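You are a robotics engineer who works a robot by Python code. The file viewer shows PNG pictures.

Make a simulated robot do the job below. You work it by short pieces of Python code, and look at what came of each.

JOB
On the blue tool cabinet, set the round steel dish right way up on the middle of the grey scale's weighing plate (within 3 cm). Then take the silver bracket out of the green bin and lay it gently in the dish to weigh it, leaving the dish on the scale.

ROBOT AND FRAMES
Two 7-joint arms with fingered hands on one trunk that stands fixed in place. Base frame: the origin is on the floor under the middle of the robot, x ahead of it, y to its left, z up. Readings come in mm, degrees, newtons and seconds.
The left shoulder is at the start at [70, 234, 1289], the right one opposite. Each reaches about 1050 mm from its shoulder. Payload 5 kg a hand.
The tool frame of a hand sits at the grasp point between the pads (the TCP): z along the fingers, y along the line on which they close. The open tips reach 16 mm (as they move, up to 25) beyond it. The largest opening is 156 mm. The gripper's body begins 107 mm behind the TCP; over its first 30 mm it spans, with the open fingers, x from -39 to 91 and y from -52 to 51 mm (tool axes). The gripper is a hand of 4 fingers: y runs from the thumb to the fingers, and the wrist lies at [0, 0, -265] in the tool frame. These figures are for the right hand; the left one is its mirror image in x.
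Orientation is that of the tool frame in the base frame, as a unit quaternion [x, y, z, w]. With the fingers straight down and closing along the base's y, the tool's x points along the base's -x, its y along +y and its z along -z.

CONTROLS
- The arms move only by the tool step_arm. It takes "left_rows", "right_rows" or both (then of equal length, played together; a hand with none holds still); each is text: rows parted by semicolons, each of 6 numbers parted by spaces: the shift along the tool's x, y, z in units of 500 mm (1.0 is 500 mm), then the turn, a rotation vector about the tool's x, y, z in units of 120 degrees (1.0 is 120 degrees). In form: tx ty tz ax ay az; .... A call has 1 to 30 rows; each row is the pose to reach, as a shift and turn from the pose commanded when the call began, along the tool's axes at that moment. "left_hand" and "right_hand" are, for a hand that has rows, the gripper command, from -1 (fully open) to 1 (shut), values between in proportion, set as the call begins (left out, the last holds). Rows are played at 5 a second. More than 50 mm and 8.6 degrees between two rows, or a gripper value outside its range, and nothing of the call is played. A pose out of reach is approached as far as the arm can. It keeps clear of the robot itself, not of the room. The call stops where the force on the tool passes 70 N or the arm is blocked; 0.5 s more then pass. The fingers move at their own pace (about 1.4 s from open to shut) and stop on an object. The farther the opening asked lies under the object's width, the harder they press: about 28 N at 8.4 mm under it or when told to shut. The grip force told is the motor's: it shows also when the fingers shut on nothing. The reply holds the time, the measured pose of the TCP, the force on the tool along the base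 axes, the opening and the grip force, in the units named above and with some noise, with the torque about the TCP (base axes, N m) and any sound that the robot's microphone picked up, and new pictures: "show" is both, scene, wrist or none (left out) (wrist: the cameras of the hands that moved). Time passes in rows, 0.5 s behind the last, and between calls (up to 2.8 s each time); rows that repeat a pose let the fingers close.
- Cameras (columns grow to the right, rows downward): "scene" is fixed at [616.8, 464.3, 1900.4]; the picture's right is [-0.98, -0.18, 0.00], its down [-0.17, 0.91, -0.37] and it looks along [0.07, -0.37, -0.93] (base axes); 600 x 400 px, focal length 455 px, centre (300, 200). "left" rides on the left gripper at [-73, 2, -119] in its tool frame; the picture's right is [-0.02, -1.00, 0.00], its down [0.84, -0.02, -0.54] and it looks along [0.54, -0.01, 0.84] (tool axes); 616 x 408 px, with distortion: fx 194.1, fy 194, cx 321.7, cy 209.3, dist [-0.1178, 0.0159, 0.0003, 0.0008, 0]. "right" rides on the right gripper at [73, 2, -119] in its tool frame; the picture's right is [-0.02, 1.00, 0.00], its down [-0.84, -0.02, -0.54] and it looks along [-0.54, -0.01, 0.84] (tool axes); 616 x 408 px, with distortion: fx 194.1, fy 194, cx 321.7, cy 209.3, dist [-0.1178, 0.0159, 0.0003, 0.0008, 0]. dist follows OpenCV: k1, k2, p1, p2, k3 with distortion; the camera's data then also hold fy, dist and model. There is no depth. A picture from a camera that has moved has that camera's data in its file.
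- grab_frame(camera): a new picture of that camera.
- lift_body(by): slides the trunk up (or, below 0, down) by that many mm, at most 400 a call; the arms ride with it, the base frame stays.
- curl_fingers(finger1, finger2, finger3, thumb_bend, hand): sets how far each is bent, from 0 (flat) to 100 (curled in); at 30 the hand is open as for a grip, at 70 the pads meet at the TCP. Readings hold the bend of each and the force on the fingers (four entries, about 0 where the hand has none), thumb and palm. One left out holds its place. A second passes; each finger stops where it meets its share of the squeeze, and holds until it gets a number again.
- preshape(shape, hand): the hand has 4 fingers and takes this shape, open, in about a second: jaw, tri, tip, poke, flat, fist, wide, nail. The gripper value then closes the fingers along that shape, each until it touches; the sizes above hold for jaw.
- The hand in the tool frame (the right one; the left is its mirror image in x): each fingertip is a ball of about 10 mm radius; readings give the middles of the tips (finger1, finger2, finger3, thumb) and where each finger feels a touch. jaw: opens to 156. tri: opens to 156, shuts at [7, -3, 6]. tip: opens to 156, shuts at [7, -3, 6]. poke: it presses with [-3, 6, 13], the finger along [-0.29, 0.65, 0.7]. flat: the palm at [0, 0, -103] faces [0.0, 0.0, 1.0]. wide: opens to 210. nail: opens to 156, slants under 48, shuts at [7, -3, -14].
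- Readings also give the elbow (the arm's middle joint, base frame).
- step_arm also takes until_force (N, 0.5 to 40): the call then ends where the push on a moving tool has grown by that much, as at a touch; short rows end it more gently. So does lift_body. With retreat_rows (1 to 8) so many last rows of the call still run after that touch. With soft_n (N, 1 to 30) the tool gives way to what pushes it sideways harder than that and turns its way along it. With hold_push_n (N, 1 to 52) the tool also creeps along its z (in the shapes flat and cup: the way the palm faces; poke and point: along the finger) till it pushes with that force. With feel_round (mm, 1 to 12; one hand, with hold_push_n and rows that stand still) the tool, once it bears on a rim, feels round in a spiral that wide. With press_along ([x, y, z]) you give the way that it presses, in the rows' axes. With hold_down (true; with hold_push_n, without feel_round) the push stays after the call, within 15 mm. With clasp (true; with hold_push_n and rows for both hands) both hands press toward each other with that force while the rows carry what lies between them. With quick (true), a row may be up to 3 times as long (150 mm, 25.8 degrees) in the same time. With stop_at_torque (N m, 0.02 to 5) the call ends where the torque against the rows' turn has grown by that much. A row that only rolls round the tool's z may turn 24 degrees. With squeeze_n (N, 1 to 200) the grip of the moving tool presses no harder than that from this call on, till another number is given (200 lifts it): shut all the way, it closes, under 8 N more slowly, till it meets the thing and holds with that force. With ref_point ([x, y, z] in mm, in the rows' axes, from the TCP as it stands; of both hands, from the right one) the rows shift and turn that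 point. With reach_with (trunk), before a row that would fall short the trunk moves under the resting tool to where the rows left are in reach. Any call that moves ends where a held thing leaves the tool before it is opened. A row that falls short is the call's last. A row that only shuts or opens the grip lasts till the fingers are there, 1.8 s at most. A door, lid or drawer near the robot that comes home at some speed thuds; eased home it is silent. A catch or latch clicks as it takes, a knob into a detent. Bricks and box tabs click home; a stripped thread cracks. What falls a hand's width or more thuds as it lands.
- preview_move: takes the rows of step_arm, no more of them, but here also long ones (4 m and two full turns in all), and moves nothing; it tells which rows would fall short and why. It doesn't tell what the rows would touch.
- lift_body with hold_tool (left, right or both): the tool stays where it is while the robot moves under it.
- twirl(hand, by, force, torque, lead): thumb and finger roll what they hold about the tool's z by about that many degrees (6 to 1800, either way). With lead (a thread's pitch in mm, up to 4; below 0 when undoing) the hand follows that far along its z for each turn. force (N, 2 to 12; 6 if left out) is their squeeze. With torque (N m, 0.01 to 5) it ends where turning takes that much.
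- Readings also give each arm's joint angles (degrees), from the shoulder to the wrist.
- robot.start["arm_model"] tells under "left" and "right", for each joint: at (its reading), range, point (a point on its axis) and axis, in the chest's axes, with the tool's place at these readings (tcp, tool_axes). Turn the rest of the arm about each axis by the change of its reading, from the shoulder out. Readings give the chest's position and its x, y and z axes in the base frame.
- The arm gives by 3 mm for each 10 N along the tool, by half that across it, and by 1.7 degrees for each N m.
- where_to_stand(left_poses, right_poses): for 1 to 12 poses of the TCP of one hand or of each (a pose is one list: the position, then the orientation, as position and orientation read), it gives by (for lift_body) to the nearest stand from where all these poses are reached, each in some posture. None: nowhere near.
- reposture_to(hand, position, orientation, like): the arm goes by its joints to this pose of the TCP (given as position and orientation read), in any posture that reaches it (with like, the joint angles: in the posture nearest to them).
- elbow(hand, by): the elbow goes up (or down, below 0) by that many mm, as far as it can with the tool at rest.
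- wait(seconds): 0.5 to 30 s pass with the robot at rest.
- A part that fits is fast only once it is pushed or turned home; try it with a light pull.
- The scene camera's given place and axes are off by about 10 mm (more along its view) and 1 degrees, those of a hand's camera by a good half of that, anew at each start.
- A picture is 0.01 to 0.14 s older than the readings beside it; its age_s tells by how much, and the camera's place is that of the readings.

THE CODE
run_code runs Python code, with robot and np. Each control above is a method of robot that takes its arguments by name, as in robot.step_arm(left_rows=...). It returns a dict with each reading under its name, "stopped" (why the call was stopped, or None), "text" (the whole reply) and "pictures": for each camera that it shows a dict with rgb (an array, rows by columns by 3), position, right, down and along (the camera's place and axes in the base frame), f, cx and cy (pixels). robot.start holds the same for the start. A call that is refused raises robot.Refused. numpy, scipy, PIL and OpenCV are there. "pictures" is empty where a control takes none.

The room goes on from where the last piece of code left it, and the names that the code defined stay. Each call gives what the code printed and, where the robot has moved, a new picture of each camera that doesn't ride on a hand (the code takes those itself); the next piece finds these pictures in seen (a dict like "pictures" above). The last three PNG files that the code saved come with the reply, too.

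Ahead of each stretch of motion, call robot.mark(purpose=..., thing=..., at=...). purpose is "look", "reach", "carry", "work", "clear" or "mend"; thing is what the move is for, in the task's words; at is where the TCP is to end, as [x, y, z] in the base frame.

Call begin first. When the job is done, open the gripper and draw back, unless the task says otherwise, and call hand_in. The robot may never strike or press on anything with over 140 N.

Request:
begin()

```text
The code runs in /workdir/runs/start0.
clock: 0.0
left_position: [544.4, 441.0, 1213.1]
left_orientation: [0.0, 1.0, 0.0, 0.0]
left_contact_force: [0.4, -0.5, 1.3]
left_ft_torque: [0.03, -0.02, -0.02]
left_finger_gap: 155.9
left_grip_force: 0.0
left_shape: jaw
left_bend: [30.0, 30.0, 30.0, 30.0]
left_finger forces: [0.0, 0.0, 0.1, 0.0, 0.0, 0.0]
left_fingertips: [[-21.7, 87.7, 5.8], [21.6, 88.4, 5.5], [21.9, -88.2, 6.2], [-22.2, -88.3, 6.3]]
left_joint angles: [87.1, 76.4, -62.0, 90.7, -90.4, 115.2, -76.0]
left_elbow: [179.9, 569.4, 1299.8]
right_position: [526.9, -85.2, 1299.7]
right_orientation: [0.001, 1.0, 0.0, 0.0]
right_contact_force: [0.2, 0.1, -0.4]
right_ft_torque: [-0.02, -0.05, -0.01]
right_finger_gap: 155.9
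right_grip_force: 0.2
right_shape: jaw
right_bend: [30.0, 30.0, 30.0, 30.0]
right_finger forces: [0.0, 0.1, 0.1, 0.1, 0.0, 0.0]
right_fingertips: [[22.2, 87.3, 5.5], [-21.4, 87.2, 5.3], [-22.4, -87.6, 5.8], [22.1, -87.0, 6.9]]
right_joint angles: [104.0, 39.2, -67.2, 109.3, 112.6, -115.2, -12.5]
right_elbow: [353.5, -432.0, 1374.7]
trunk travel left (down, up): [-675.0, 265.0]
chest position: [-0.0, -0.5, 1289.5]
chest axes: [[1.0, 0.0, -0.0002], [0.0, 1.0, -0.0001], [0.0002, 0.0001, 1.0]]
at 0 s; pictures: scene
```

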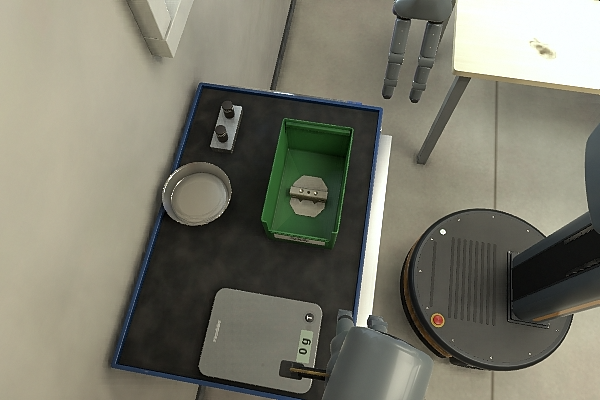

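```python
from PIL import Image
import json
print(robot.start.keys())
print(robot.start.get("arm_model"))
P={}
for c in ["scene","left","right"]:
    r=robot.grab_frame(camera=c)
    print(r.keys(), r['text'])
    p=r['pictures'][c]; P[c]=p
    print({k:v for k,v in p.items() if k!='rgb'})
    im=Image.fromarray(p['rgb']); 
    im.resize((im.width*2,im.height*2),Image.LANCZOS).save(f"{c}0.png")
```

```text
dict_keys(['stopped', 'text', 'clock', 'left_position', 'left_orientation', 'left_contact_force', 'left_ft_torque', 'left_finger_gap', 'left_grip_force', 'left_shape', 'left_bend', 'left_finger forces', 'left_fingertips', 'left_joint angles', 'left_elbow', 'right_position', 'right_orientation', 'right_contact_force', 'right_ft_torque', 'right_finger_gap', 'right_grip_force', 'right_shape', 'right_bend', 'right_finger forces', 'right_fingertips', 'right_joint angles', 'right_elbow', 'trunk travel left (down, up)', 'chest position', 'chest axes', 'pictures', 'arm_model'])
{'left': {'at': [87.06, 76.42, -61.99, 90.7, -90.42, 115.16, -75.97], 'range': [[-66.0, 170.0], [-23.0, 147.0], [-147.0, 147.0], [2.0, 144.0], [-164.0, 164.0], [-115.0, 115.0], [-172.0, 172.0]], 'point': [[69.8, 156.8, 0.1], [69.8, 233.4, 0.1], [94.5, 335.9, -1.1], [181.1, 568.2, 9.9], [307.9, 570.4, 67.2], [543.8, 441.5, 189.4], [543.8, 441.5, 134.4]], 'axis': [[0.0, -1.0, -0.0001], [0.0511, -0.0001, 0.9987], [-0.2345, -0.972, 0.0119], [0.4108, -0.1102, -0.905], [-0.8781, 0.2193, -0.4253], [0.2423, 0.9702, 0.0], [-0.0001, 0.0, 1.0]], 'slides': [False, False, False, False, False, False, False], 'tcp': [543.9, 441.5, -75.2], 'tool_axes': [[-1.0, -0.0002, -0.0001], [-0.0002, 1.0, 0.0], [0.0001, 0.0, -1.0]]}, 'right': {'at': [103.98, 39.17, -67.22, 109.34, 112.59, -115.17, -12.54], 'range': [[-66.0, 170.0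], [-23.0, 147.0], [-147.0, 147.0], [2.0, 144.0], [-164.0, 164.0], [-115.0, 115.0], [-172.0, 172.0]], 'point': [[69.8, -157.2, 0.1], [69.8, -233.8, 0.1], [149.1, -300.4, 19.8], [349.6, -432.3, 82.8], [404.5, -324.6, 151.8], [527.0, -85.3, 274.0], [527.0, -85.3, 219.0]], 'axis': [[0.0, -1.0, -0.0001], [0.2417, 0.0001, -0.9704], [0.7523, -0.6317, 0.1873], [-0.4602, -0.3003, 0.8355], [0.1958, 0.8836, 0.4254], [0.9763, -0.2164, 0.0002], [0.0002, 0.0001, -1.0]], 'slides': [False, False, False, False, False, False, False], 'tcp': [527.1, -85.3, 9.4], 'tool_axes': [[-1.0, -0.0007, -0.0002], [-0.0007, 1.0, 0.0001], [0.0002, 0.0001, -1.0]]}}
dict_keys(['stopped', 'text', 'taken', 'pictures']) taken
{'position': array([ 616.8,  464.3, 1900.4]), 'right': array([-0.9827, -0.185 ,  0.    ]), 'down': array([-0.1715,  0.9113, -0.3744]), 'along': array([ 0.0693, -0.368 , -0.9273]), 'f': 454.8, 'cx': 300.0, 'cy': 200.0, 'age_s': 0.032}
dict_keys(['stopped', 'text', 'taken', 'pictures']) taken
{'position': array([ 616.5,  443.7, 1333.2]), 'right': array([ 0.0249, -0.9997,  0.0013]), 'down': array([-0.8391, -0.0202,  0.5435]), 'along': array([-0.5434, -0.0146, -0.8393]), 'f': 194.1, 'cx': 321.7, 'cy': 209.3, 'fy': 194.0, 'dist': array([-0.1178,  0.0159,  0.0003,  0.0008,  0.    ]), 'model': 'radial', 'age_s': 0.049}
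dict_keys(['stopped', 'text', 'taken', 'pictures']) taken
{'position': array([ 453.8,  -82.4, 1416.8]), 'right': array([ 2.400e-02,  9.997e-01, -5.000e-04]), 'down': array([ 0.8385, -0.0199,  0.5446]), 'along': array([ 0.5444, -0.0135, -0.8387]), 'f': 194.1, 'cx': 321.7, 'cy': 209.3, 'fy': 194.0, 'dist': array([-0.1178,  0.0159,  0.0003,  0.0008,  0.    ]), 'model': 'radial', 'age_s': 0.054}
at 0 s; pictures: scene0.png, left0.png, right0.png
```

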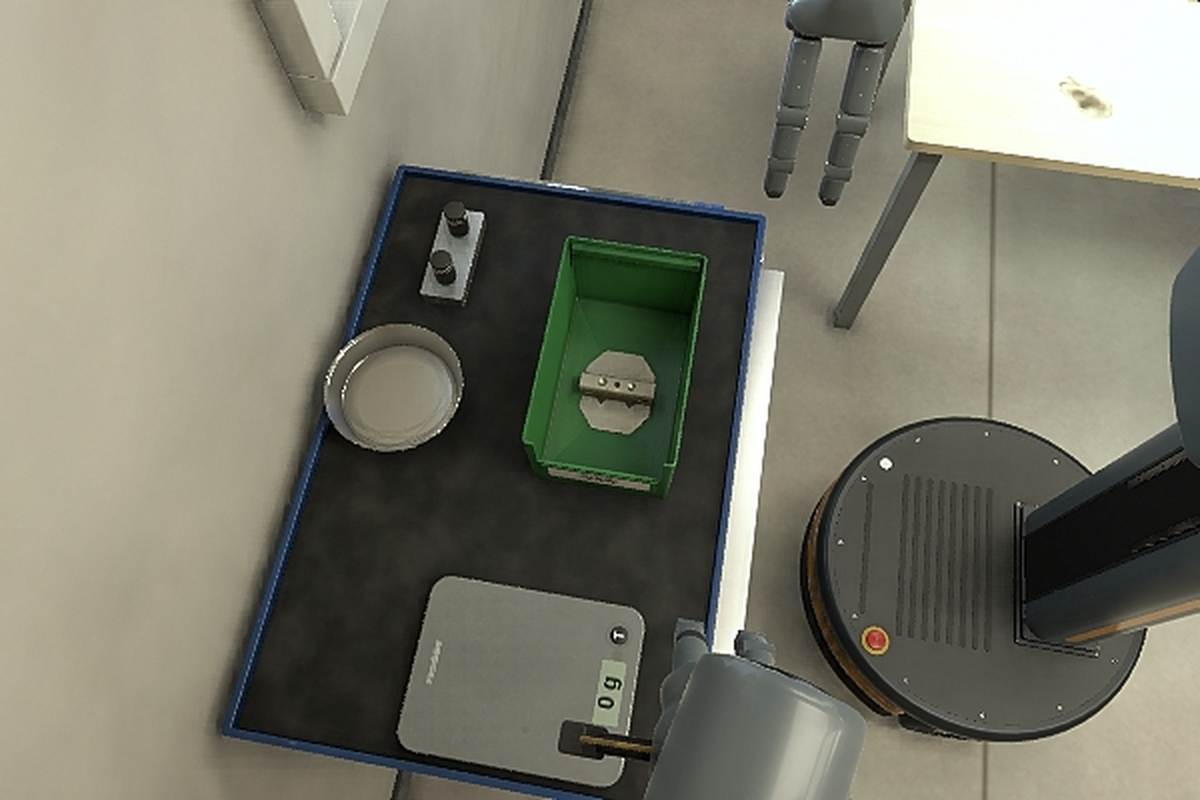

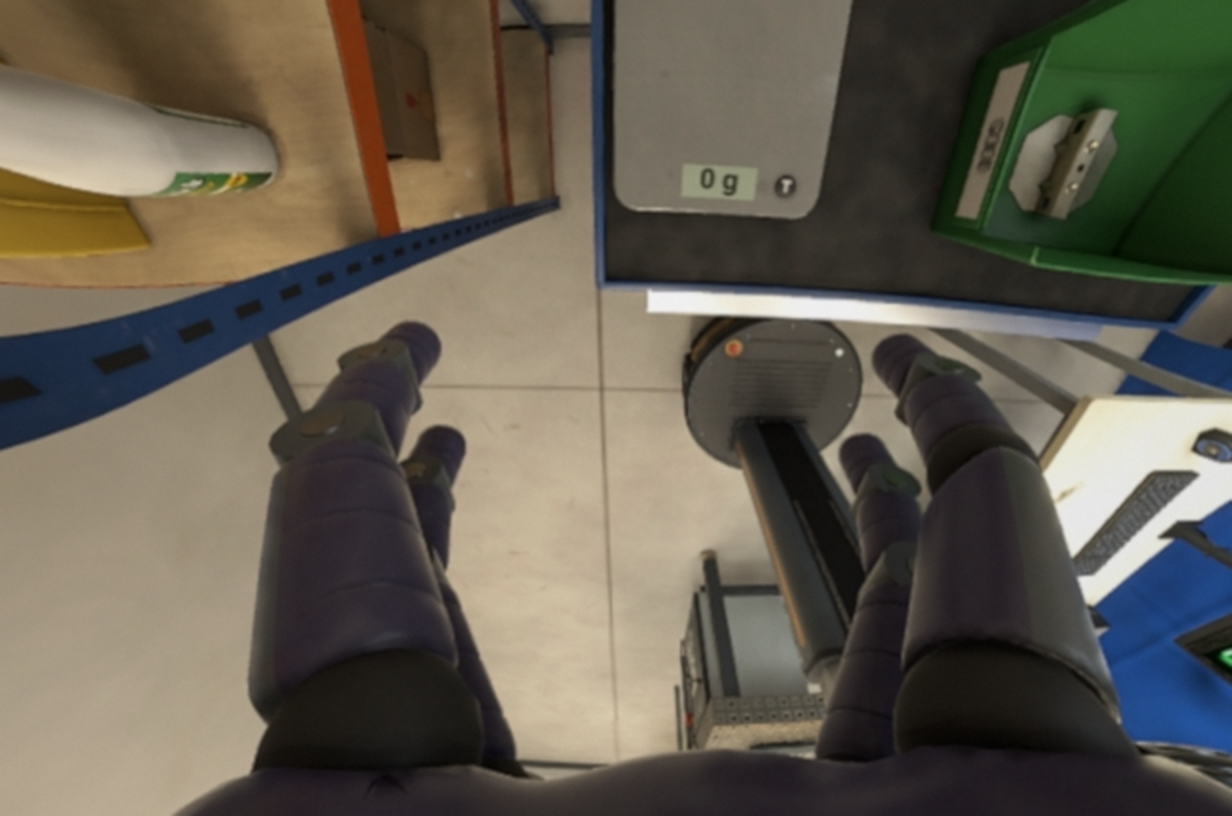

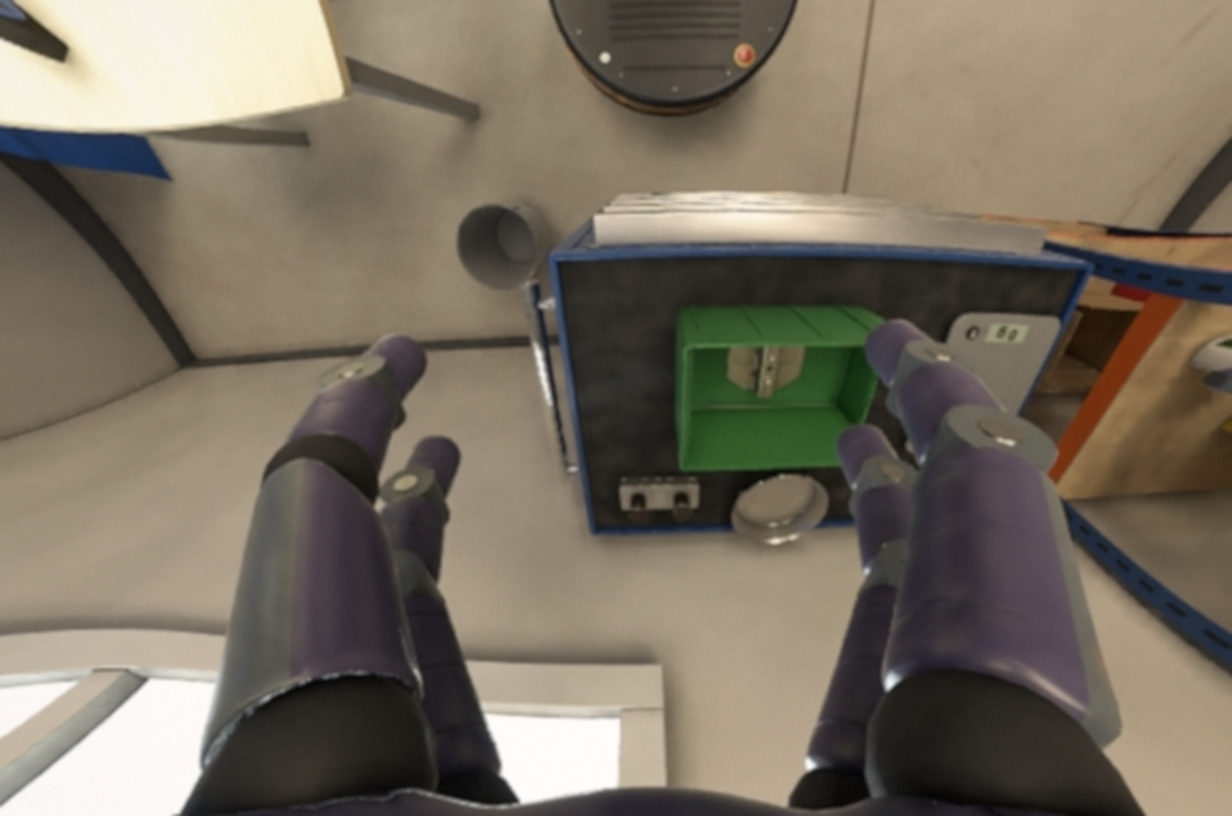

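```python
import cv2
from PIL import ImageDraw
def avg(c,n=8):
    ims=[];
    for i in range(n):
        p=robot.grab_frame(camera=c)['pictures'][c]; ims.append(p['rgb'].astype(float))
    p=dict(p); p['rgb']=np.clip(np.mean(ims,0),0,255).astype(np.uint8); return p
for c in ["scene","left","right"]: P[c]=avg(c)
def crop(p,box,s,name,grid=10,gamma=1.0,pts=None,lines=None):
    a=p['rgb'] if isinstance(p,dict) else p
    if gamma!=1: a=(255*(a/255.)**gamma).astype(np.uint8)
    im=Image.fromarray(a).crop(box)
    im=im.resize((im.width*s,im.height*s),Image.BICUBIC)
    d=ImageDraw.Draw(im)
    x0,y0,x1,y1=box
    if grid:
        for x in range((x0//grid+1)*grid,x1,grid):
            X=(x-x0+0.5)*s; d.line([X,0,X,8],fill=(255,255,0)); d.text((X-8,9),str(x),fill=(255,255,0))
        for y in range((y0//grid+1)*grid,y1,grid):
            Y=(y-y0+0.5)*s; d.line([0,Y,8,Y],fill=(255,255,0)); d.text((10,Y-5),str(y),fill=(255,255,0))
    if pts is not None:
        for u,v in pts:
            X=(u-x0+0.5)*s;Y=(v-y0+0.5)*s; d.ellipse([X-1.5,Y-1.5,X+1.5,Y+1.5],fill=(255,0,0))
    if lines is not None:
        for L in lines:
            d.line([((u-x0+0.5)*s,(v-y0+0.5)*s) for u,v in L],fill=(255,0,255))
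    im.save(name); return im
crop(P['scene'],(150,75,400,265),5,"a.png")
crop(P['right'],(265,110,555,290),5,"b.png")
crop(P['left'],(285,0,616,180),4,"c.png")
```

```text
at 0 s; pictures: a.png, b.png, c.png
```

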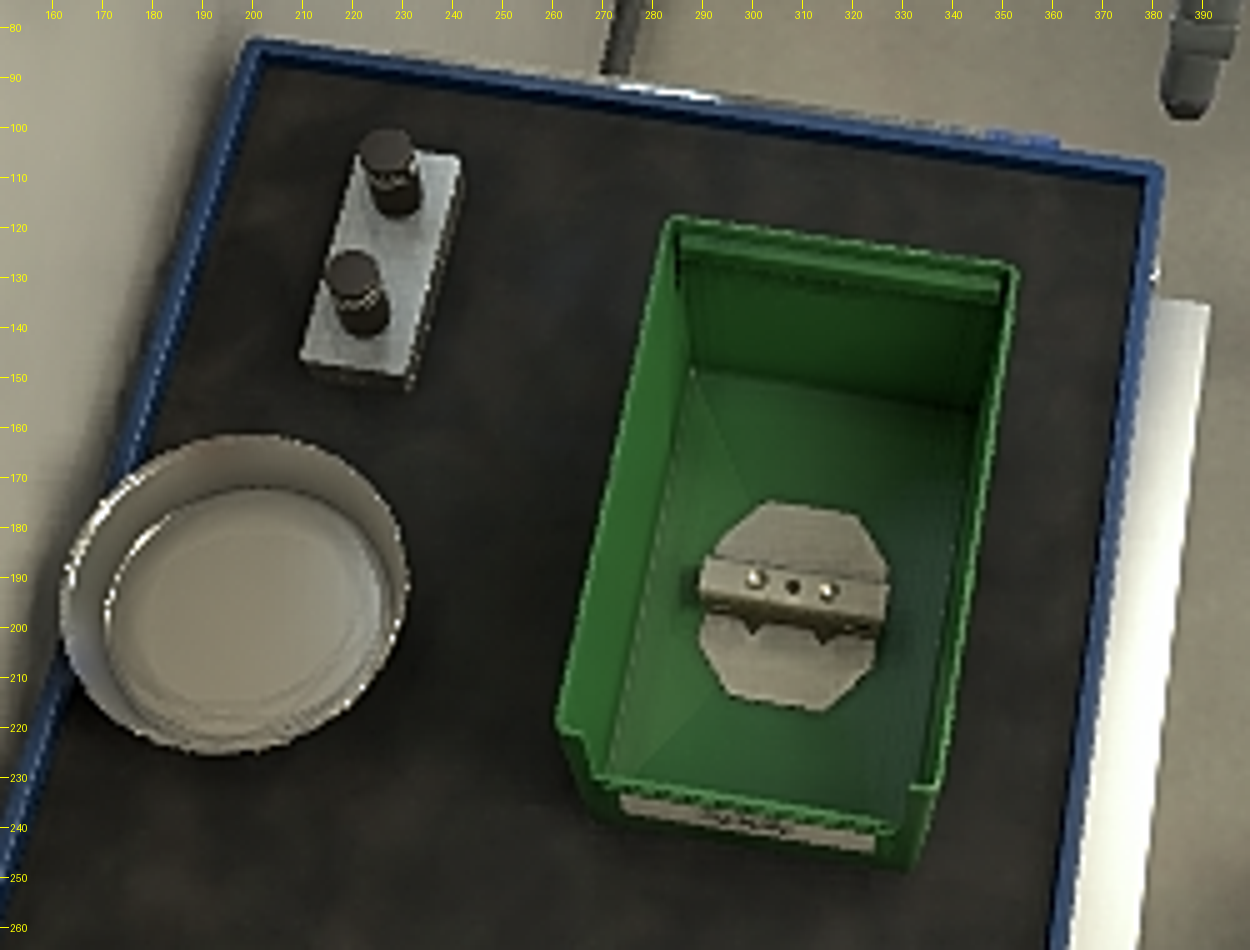

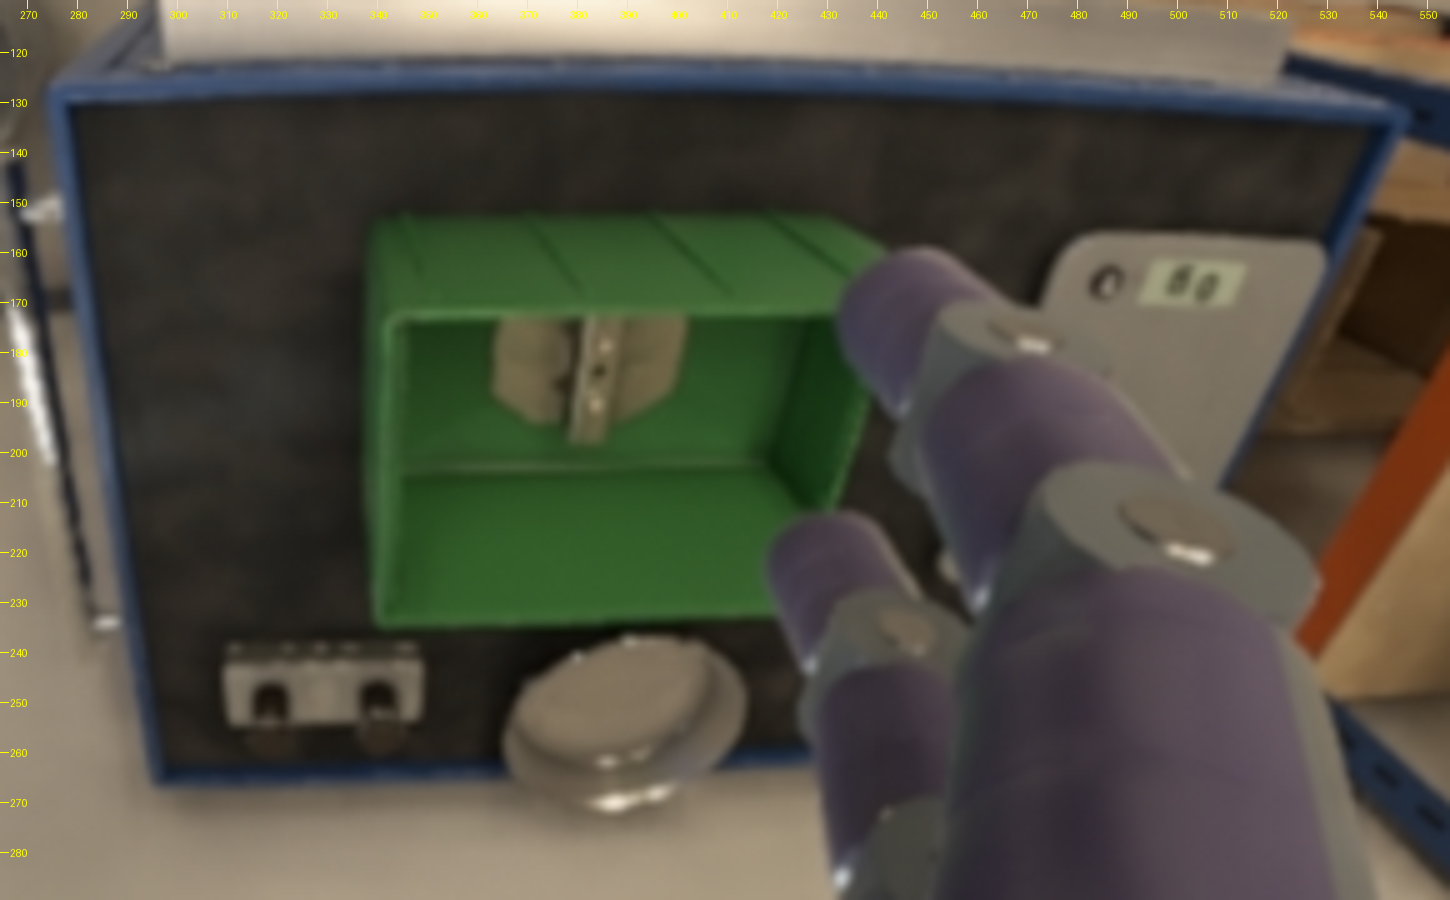

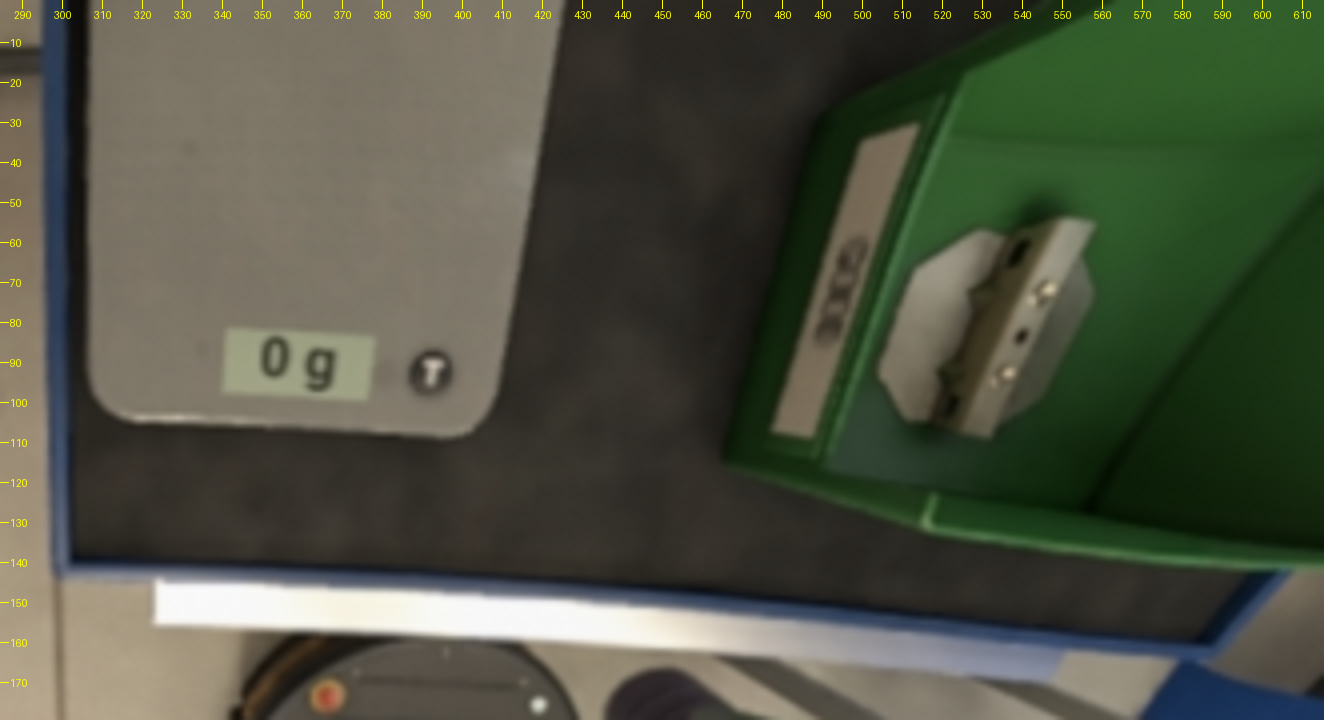

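```python
def ray(p,u,v):
    if 'dist' in p:
        K=np.array([[p['f'],0,p['cx']],[0,p['fy'],p['cy']],[0,0,1]])
        x,y=cv2.undistortPointsIter(np.array([[[u,v]]],float),K,np.array(p['dist']),None,None,(3,100,1e-9))[0,0]
    else:
        x,y=(u-p['cx'])/p['f'],(v-p['cy'])/p['f']
    d=x*np.array(p['right'])+y*np.array(p['down'])+np.array(p['along'])
    return np.array(p['position'],float),d/np.linalg.norm(d)
def proj(p,X):
    X=np.atleast_2d(X)-np.array(p['position'])
    z=X@np.array(p['along']); x=X@np.array(p['right'])/z; y=X@np.array(p['down'])/z
    if 'dist' in p:
        r2=x*x+y*y;k1,k2,p1,p2,k3=p['dist']; g=1+k1*r2+k2*r2*r2+k3*r2**3
        x,y=x*g+2*p1*x*y+p2*(r2+2*x*x),y*g+p1*(r2+2*y*y)+2*p2*x*y
    return np.c_[p['f']*x+p['cx'],p.get('fy',p['f'])*y+p['cy']]
def onz(p,u,v,z):
    o,d=ray(p,u,v); return o+d*(z-o[2])/d[2]
def tri(obs):
    A=np.zeros((3,3));b=np.zeros(3);R=[]
    for p,u,v in obs:
        o,d=ray(p,u,v);M=np.eye(3)-np.outer(d,d);A+=M;b+=M@o;R.append((o,M))
    X=np.linalg.solve(A,b); return X,[round(float(np.linalg.norm(M@(X-o))),1) for o,M in R]
np.set_printoptions(precision=1,suppress=True)
S,L,R=P['scene'],P['left'],P['right']
pts={
'T':[(S,309.5,317.5),(L,392,92.5),(R,485.8,166)],
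'hole':[(S,308,191.8),(L,539.6,83.3),(R,384,183.6)],
'screwfar':[(S,300.5,190.3),(L,545.5,72),(R,383.6,190.2)],
'screwnear':[(S,315.2,192.7),(L,535.7,93.2),(R,385.3,178.5)],
'cab near right':[(S,380.5,108.5),(L,587.5,162.5),(R,276,128)],
'cab near left':[(L,299.5,142.5),(R,545,132.5)],
'cab far right':[(S,200.5,83.5),(R,296,266)],
'bin back near':[(S,352.5,128.3),(R,342.5,173)],
'bin back far':[(S,283.5,118.3),(R,340.5,234)],
'bin front near':[(S,336.5,232),(L,516,131)],
}
for k,o in pts.items(): print(k,*tri(o))
crop(P['scene'],(100,270,370,400),5,"a.png")
crop(P['scene'],(280,165,335,225),16,"b.png",grid=5)
crop(P['left'],(495,45,570,120),13,"c.png",grid=5,gamma=0.7)
```

```text
T [618.2 334.9 978.6] [7.0, 6.4, 2.4]
hole [666.2  70.2 982.5] [9.0, 7.0, 3.7]
screwfar [683.2  70.9 984.5] [8.5, 6.7, 3.2]
screwnear [650.6  70.7 984.8] [8.5, 6.6, 3.3]
cab near right [ 532.  -183.3  966.2] [9.6, 5.4, 5.0]
cab near left [525.4 482.8 969.6] [1.9, 1.9]
cab far right [ 996.7 -185.   946.1] [4.9, 4.9]
bin back near [ 599.5  -46.5 1067.1] [1.1, 1.1]
bin back far [ 749.1  -45.  1067.9] [1.2, 1.2]
bin front near [ 595.4  199.1 1105.7] [3.4, 3.4]
at 0 s; pictures: a.png, b.png, c.png
```

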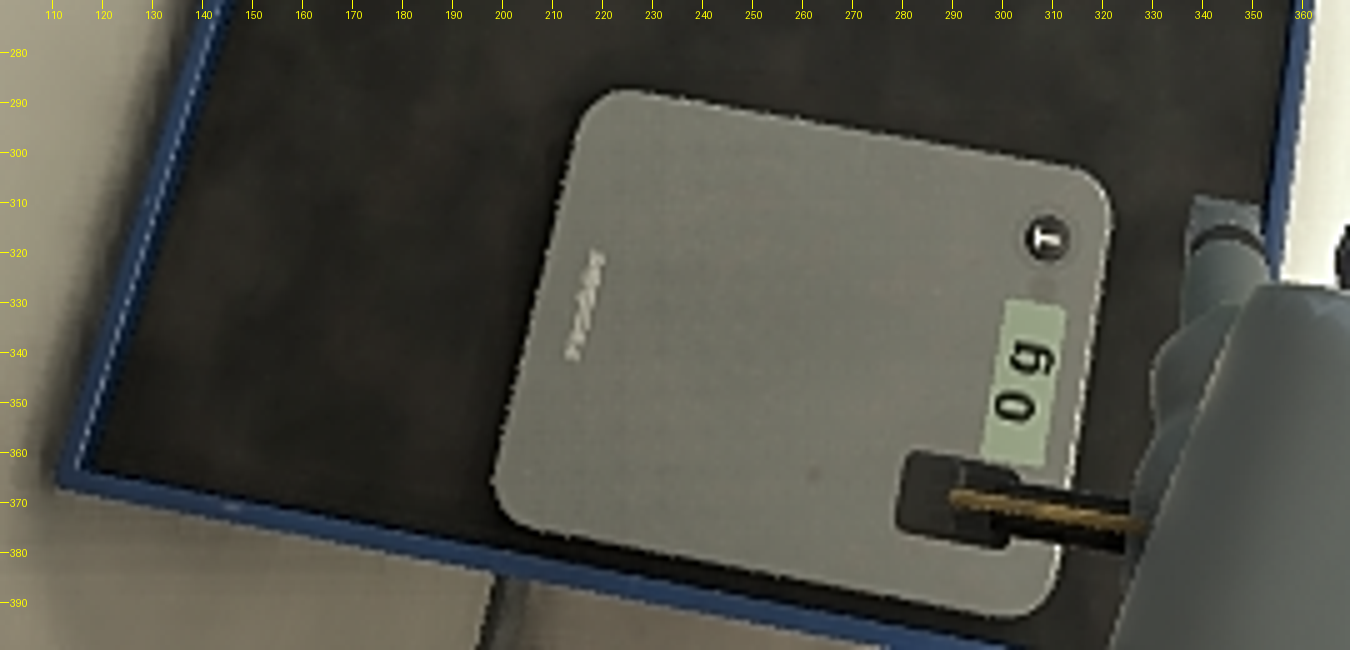

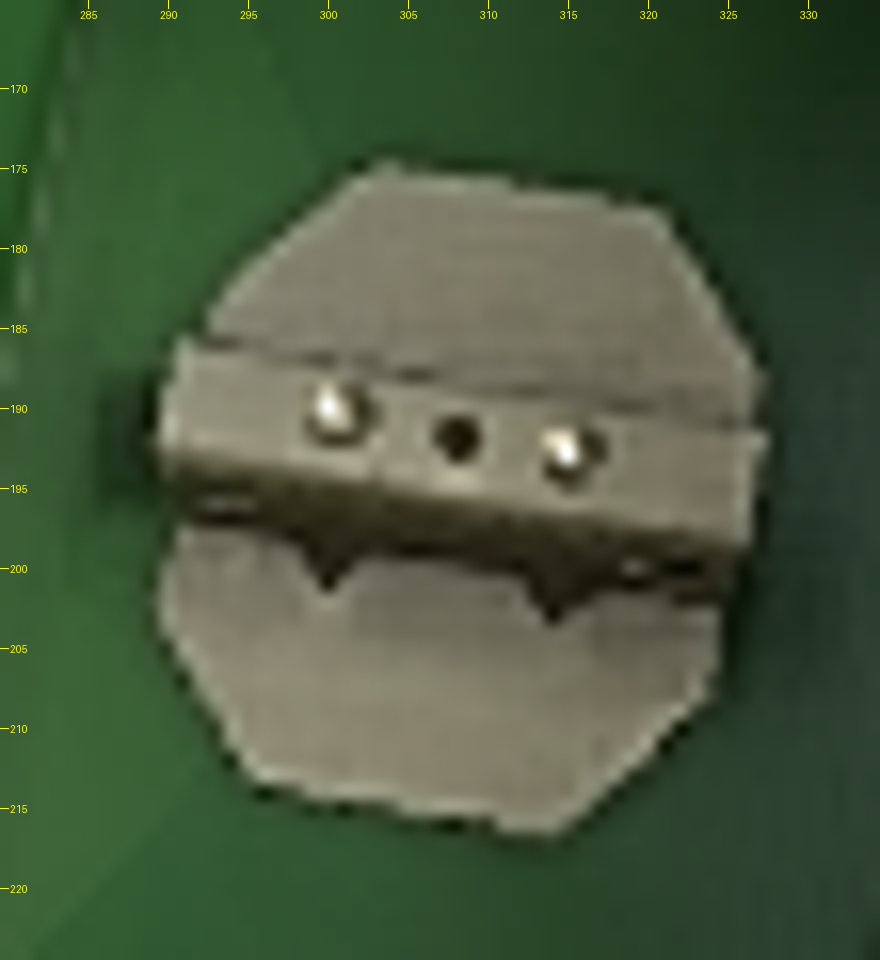

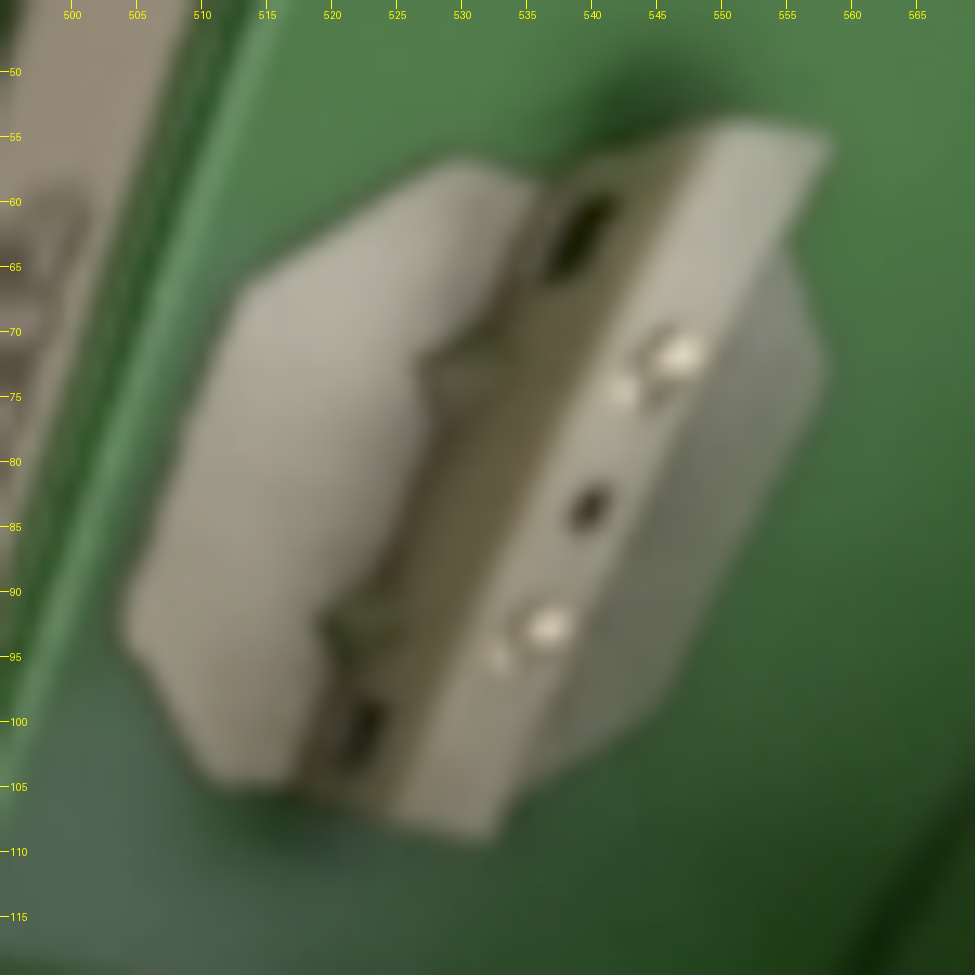

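```python
from scipy.spatial.transform import Rotation as Rot
from scipy.optimize import least_squares
st=robot.start
def tips(r,h):
    Rm=Rot.from_quat(r[h+'_orientation']).as_matrix(); return np.array(r[h+'_position'])+np.array(r[h+'_fingertips'])@Rm.T
tr,tl=tips(st,'right'),tips(st,'left')
print(tr,proj(S,tr)); print(tl,proj(S,tl)); print(proj(R,tr),proj(L,tl))
crop(S,(360,0,470,120),8,"a.png",pts=proj(S,tr))
crop(R,(150,130,500,280),4,"b.png",pts=proj(R,tr),gamma=0.8)
crop(L,(150,130,500,280),4,"c.png",pts=proj(L,tl),gamma=0.7)
```

```text
[[ 504.9    2.1 1294.2]
 [ 548.5    2.  1294.4]
 [ 549.1 -172.8 1293.9]
 [ 504.6 -172.2 1292.8]] [[422.7  90.1]
 [395.5  85.7]
 [405.9   3.7]
 [431.3   8.1]]
[[ 566.1  528.7 1207.3]
 [ 522.8  529.4 1207.6]
 [ 522.5  352.8 1206.9]
 [ 566.6  352.7 1206.8]] [[328.  441.5]
 [359.7 448.8]
 [376.  316.9]
 [346.8 311.3]]
[[443.7 172.9]
 [427.7 222.8]
 [216.4 227. ]
 [199.5 177.4]] [[201.4 170.5]
 [215.5 219.7]
 [426.3 223.6]
 [444.3 175.2]]
at 0 s; pictures: a.png, b.png, c.png
```

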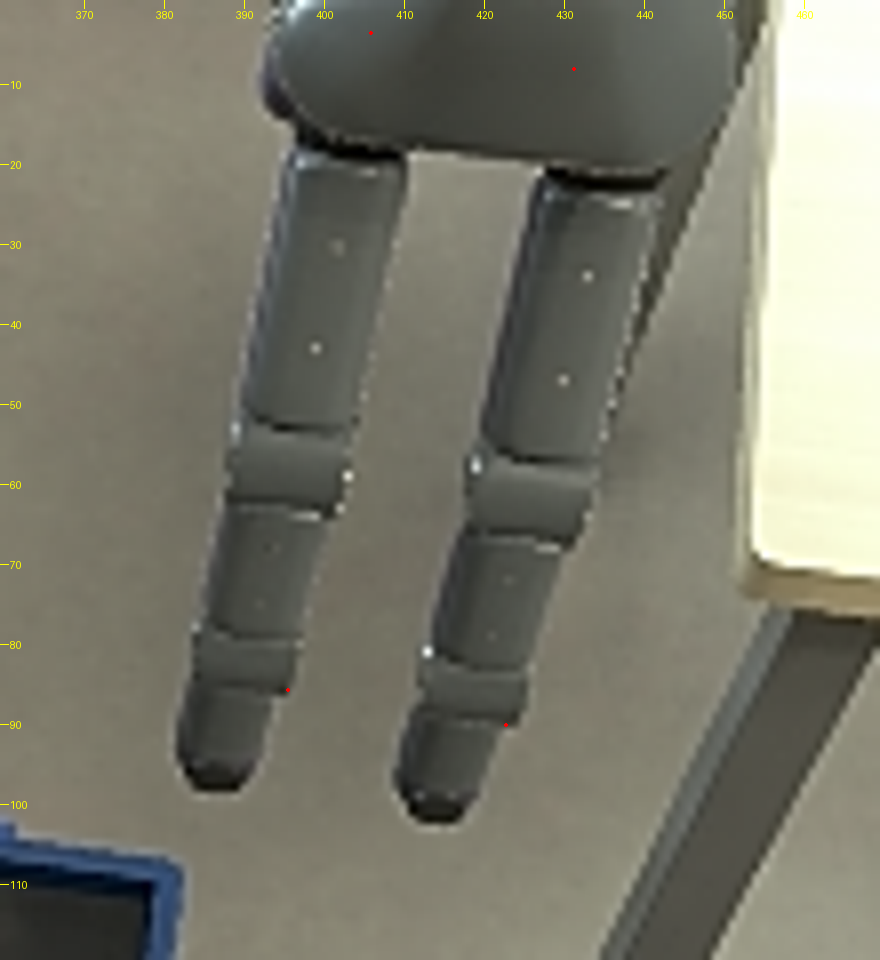

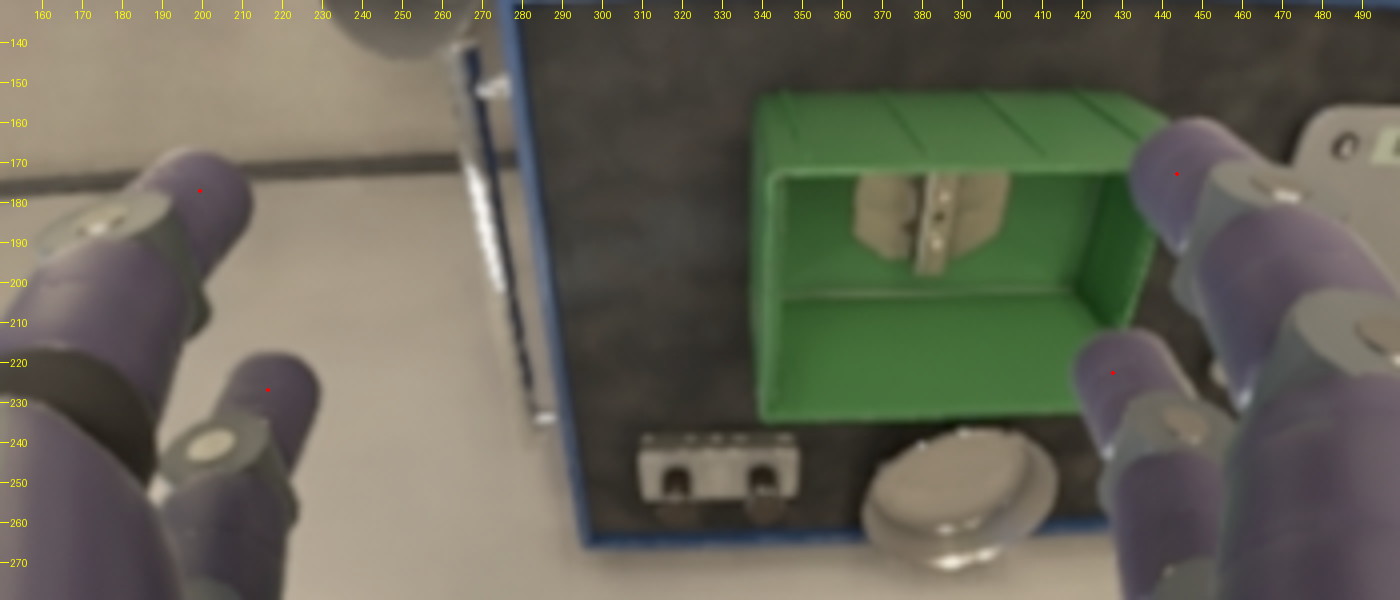

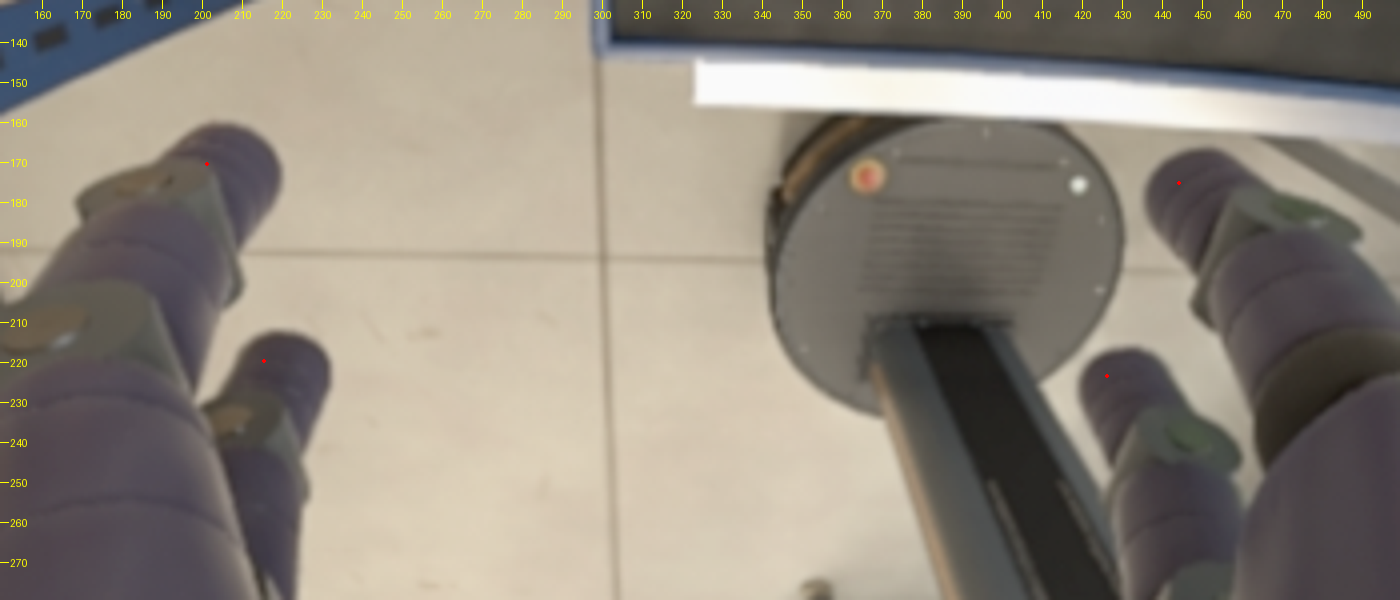

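```python
crop(S,(395,200,545,375),6,"a.png")
crop(R,(270,0,410,70),9,"b.png")
crop(R,(300,225,425,280),11,"c.png",grid=5,gamma=0.8)
```

```text
at 0 s; pictures: a.png, b.png, c.png
```

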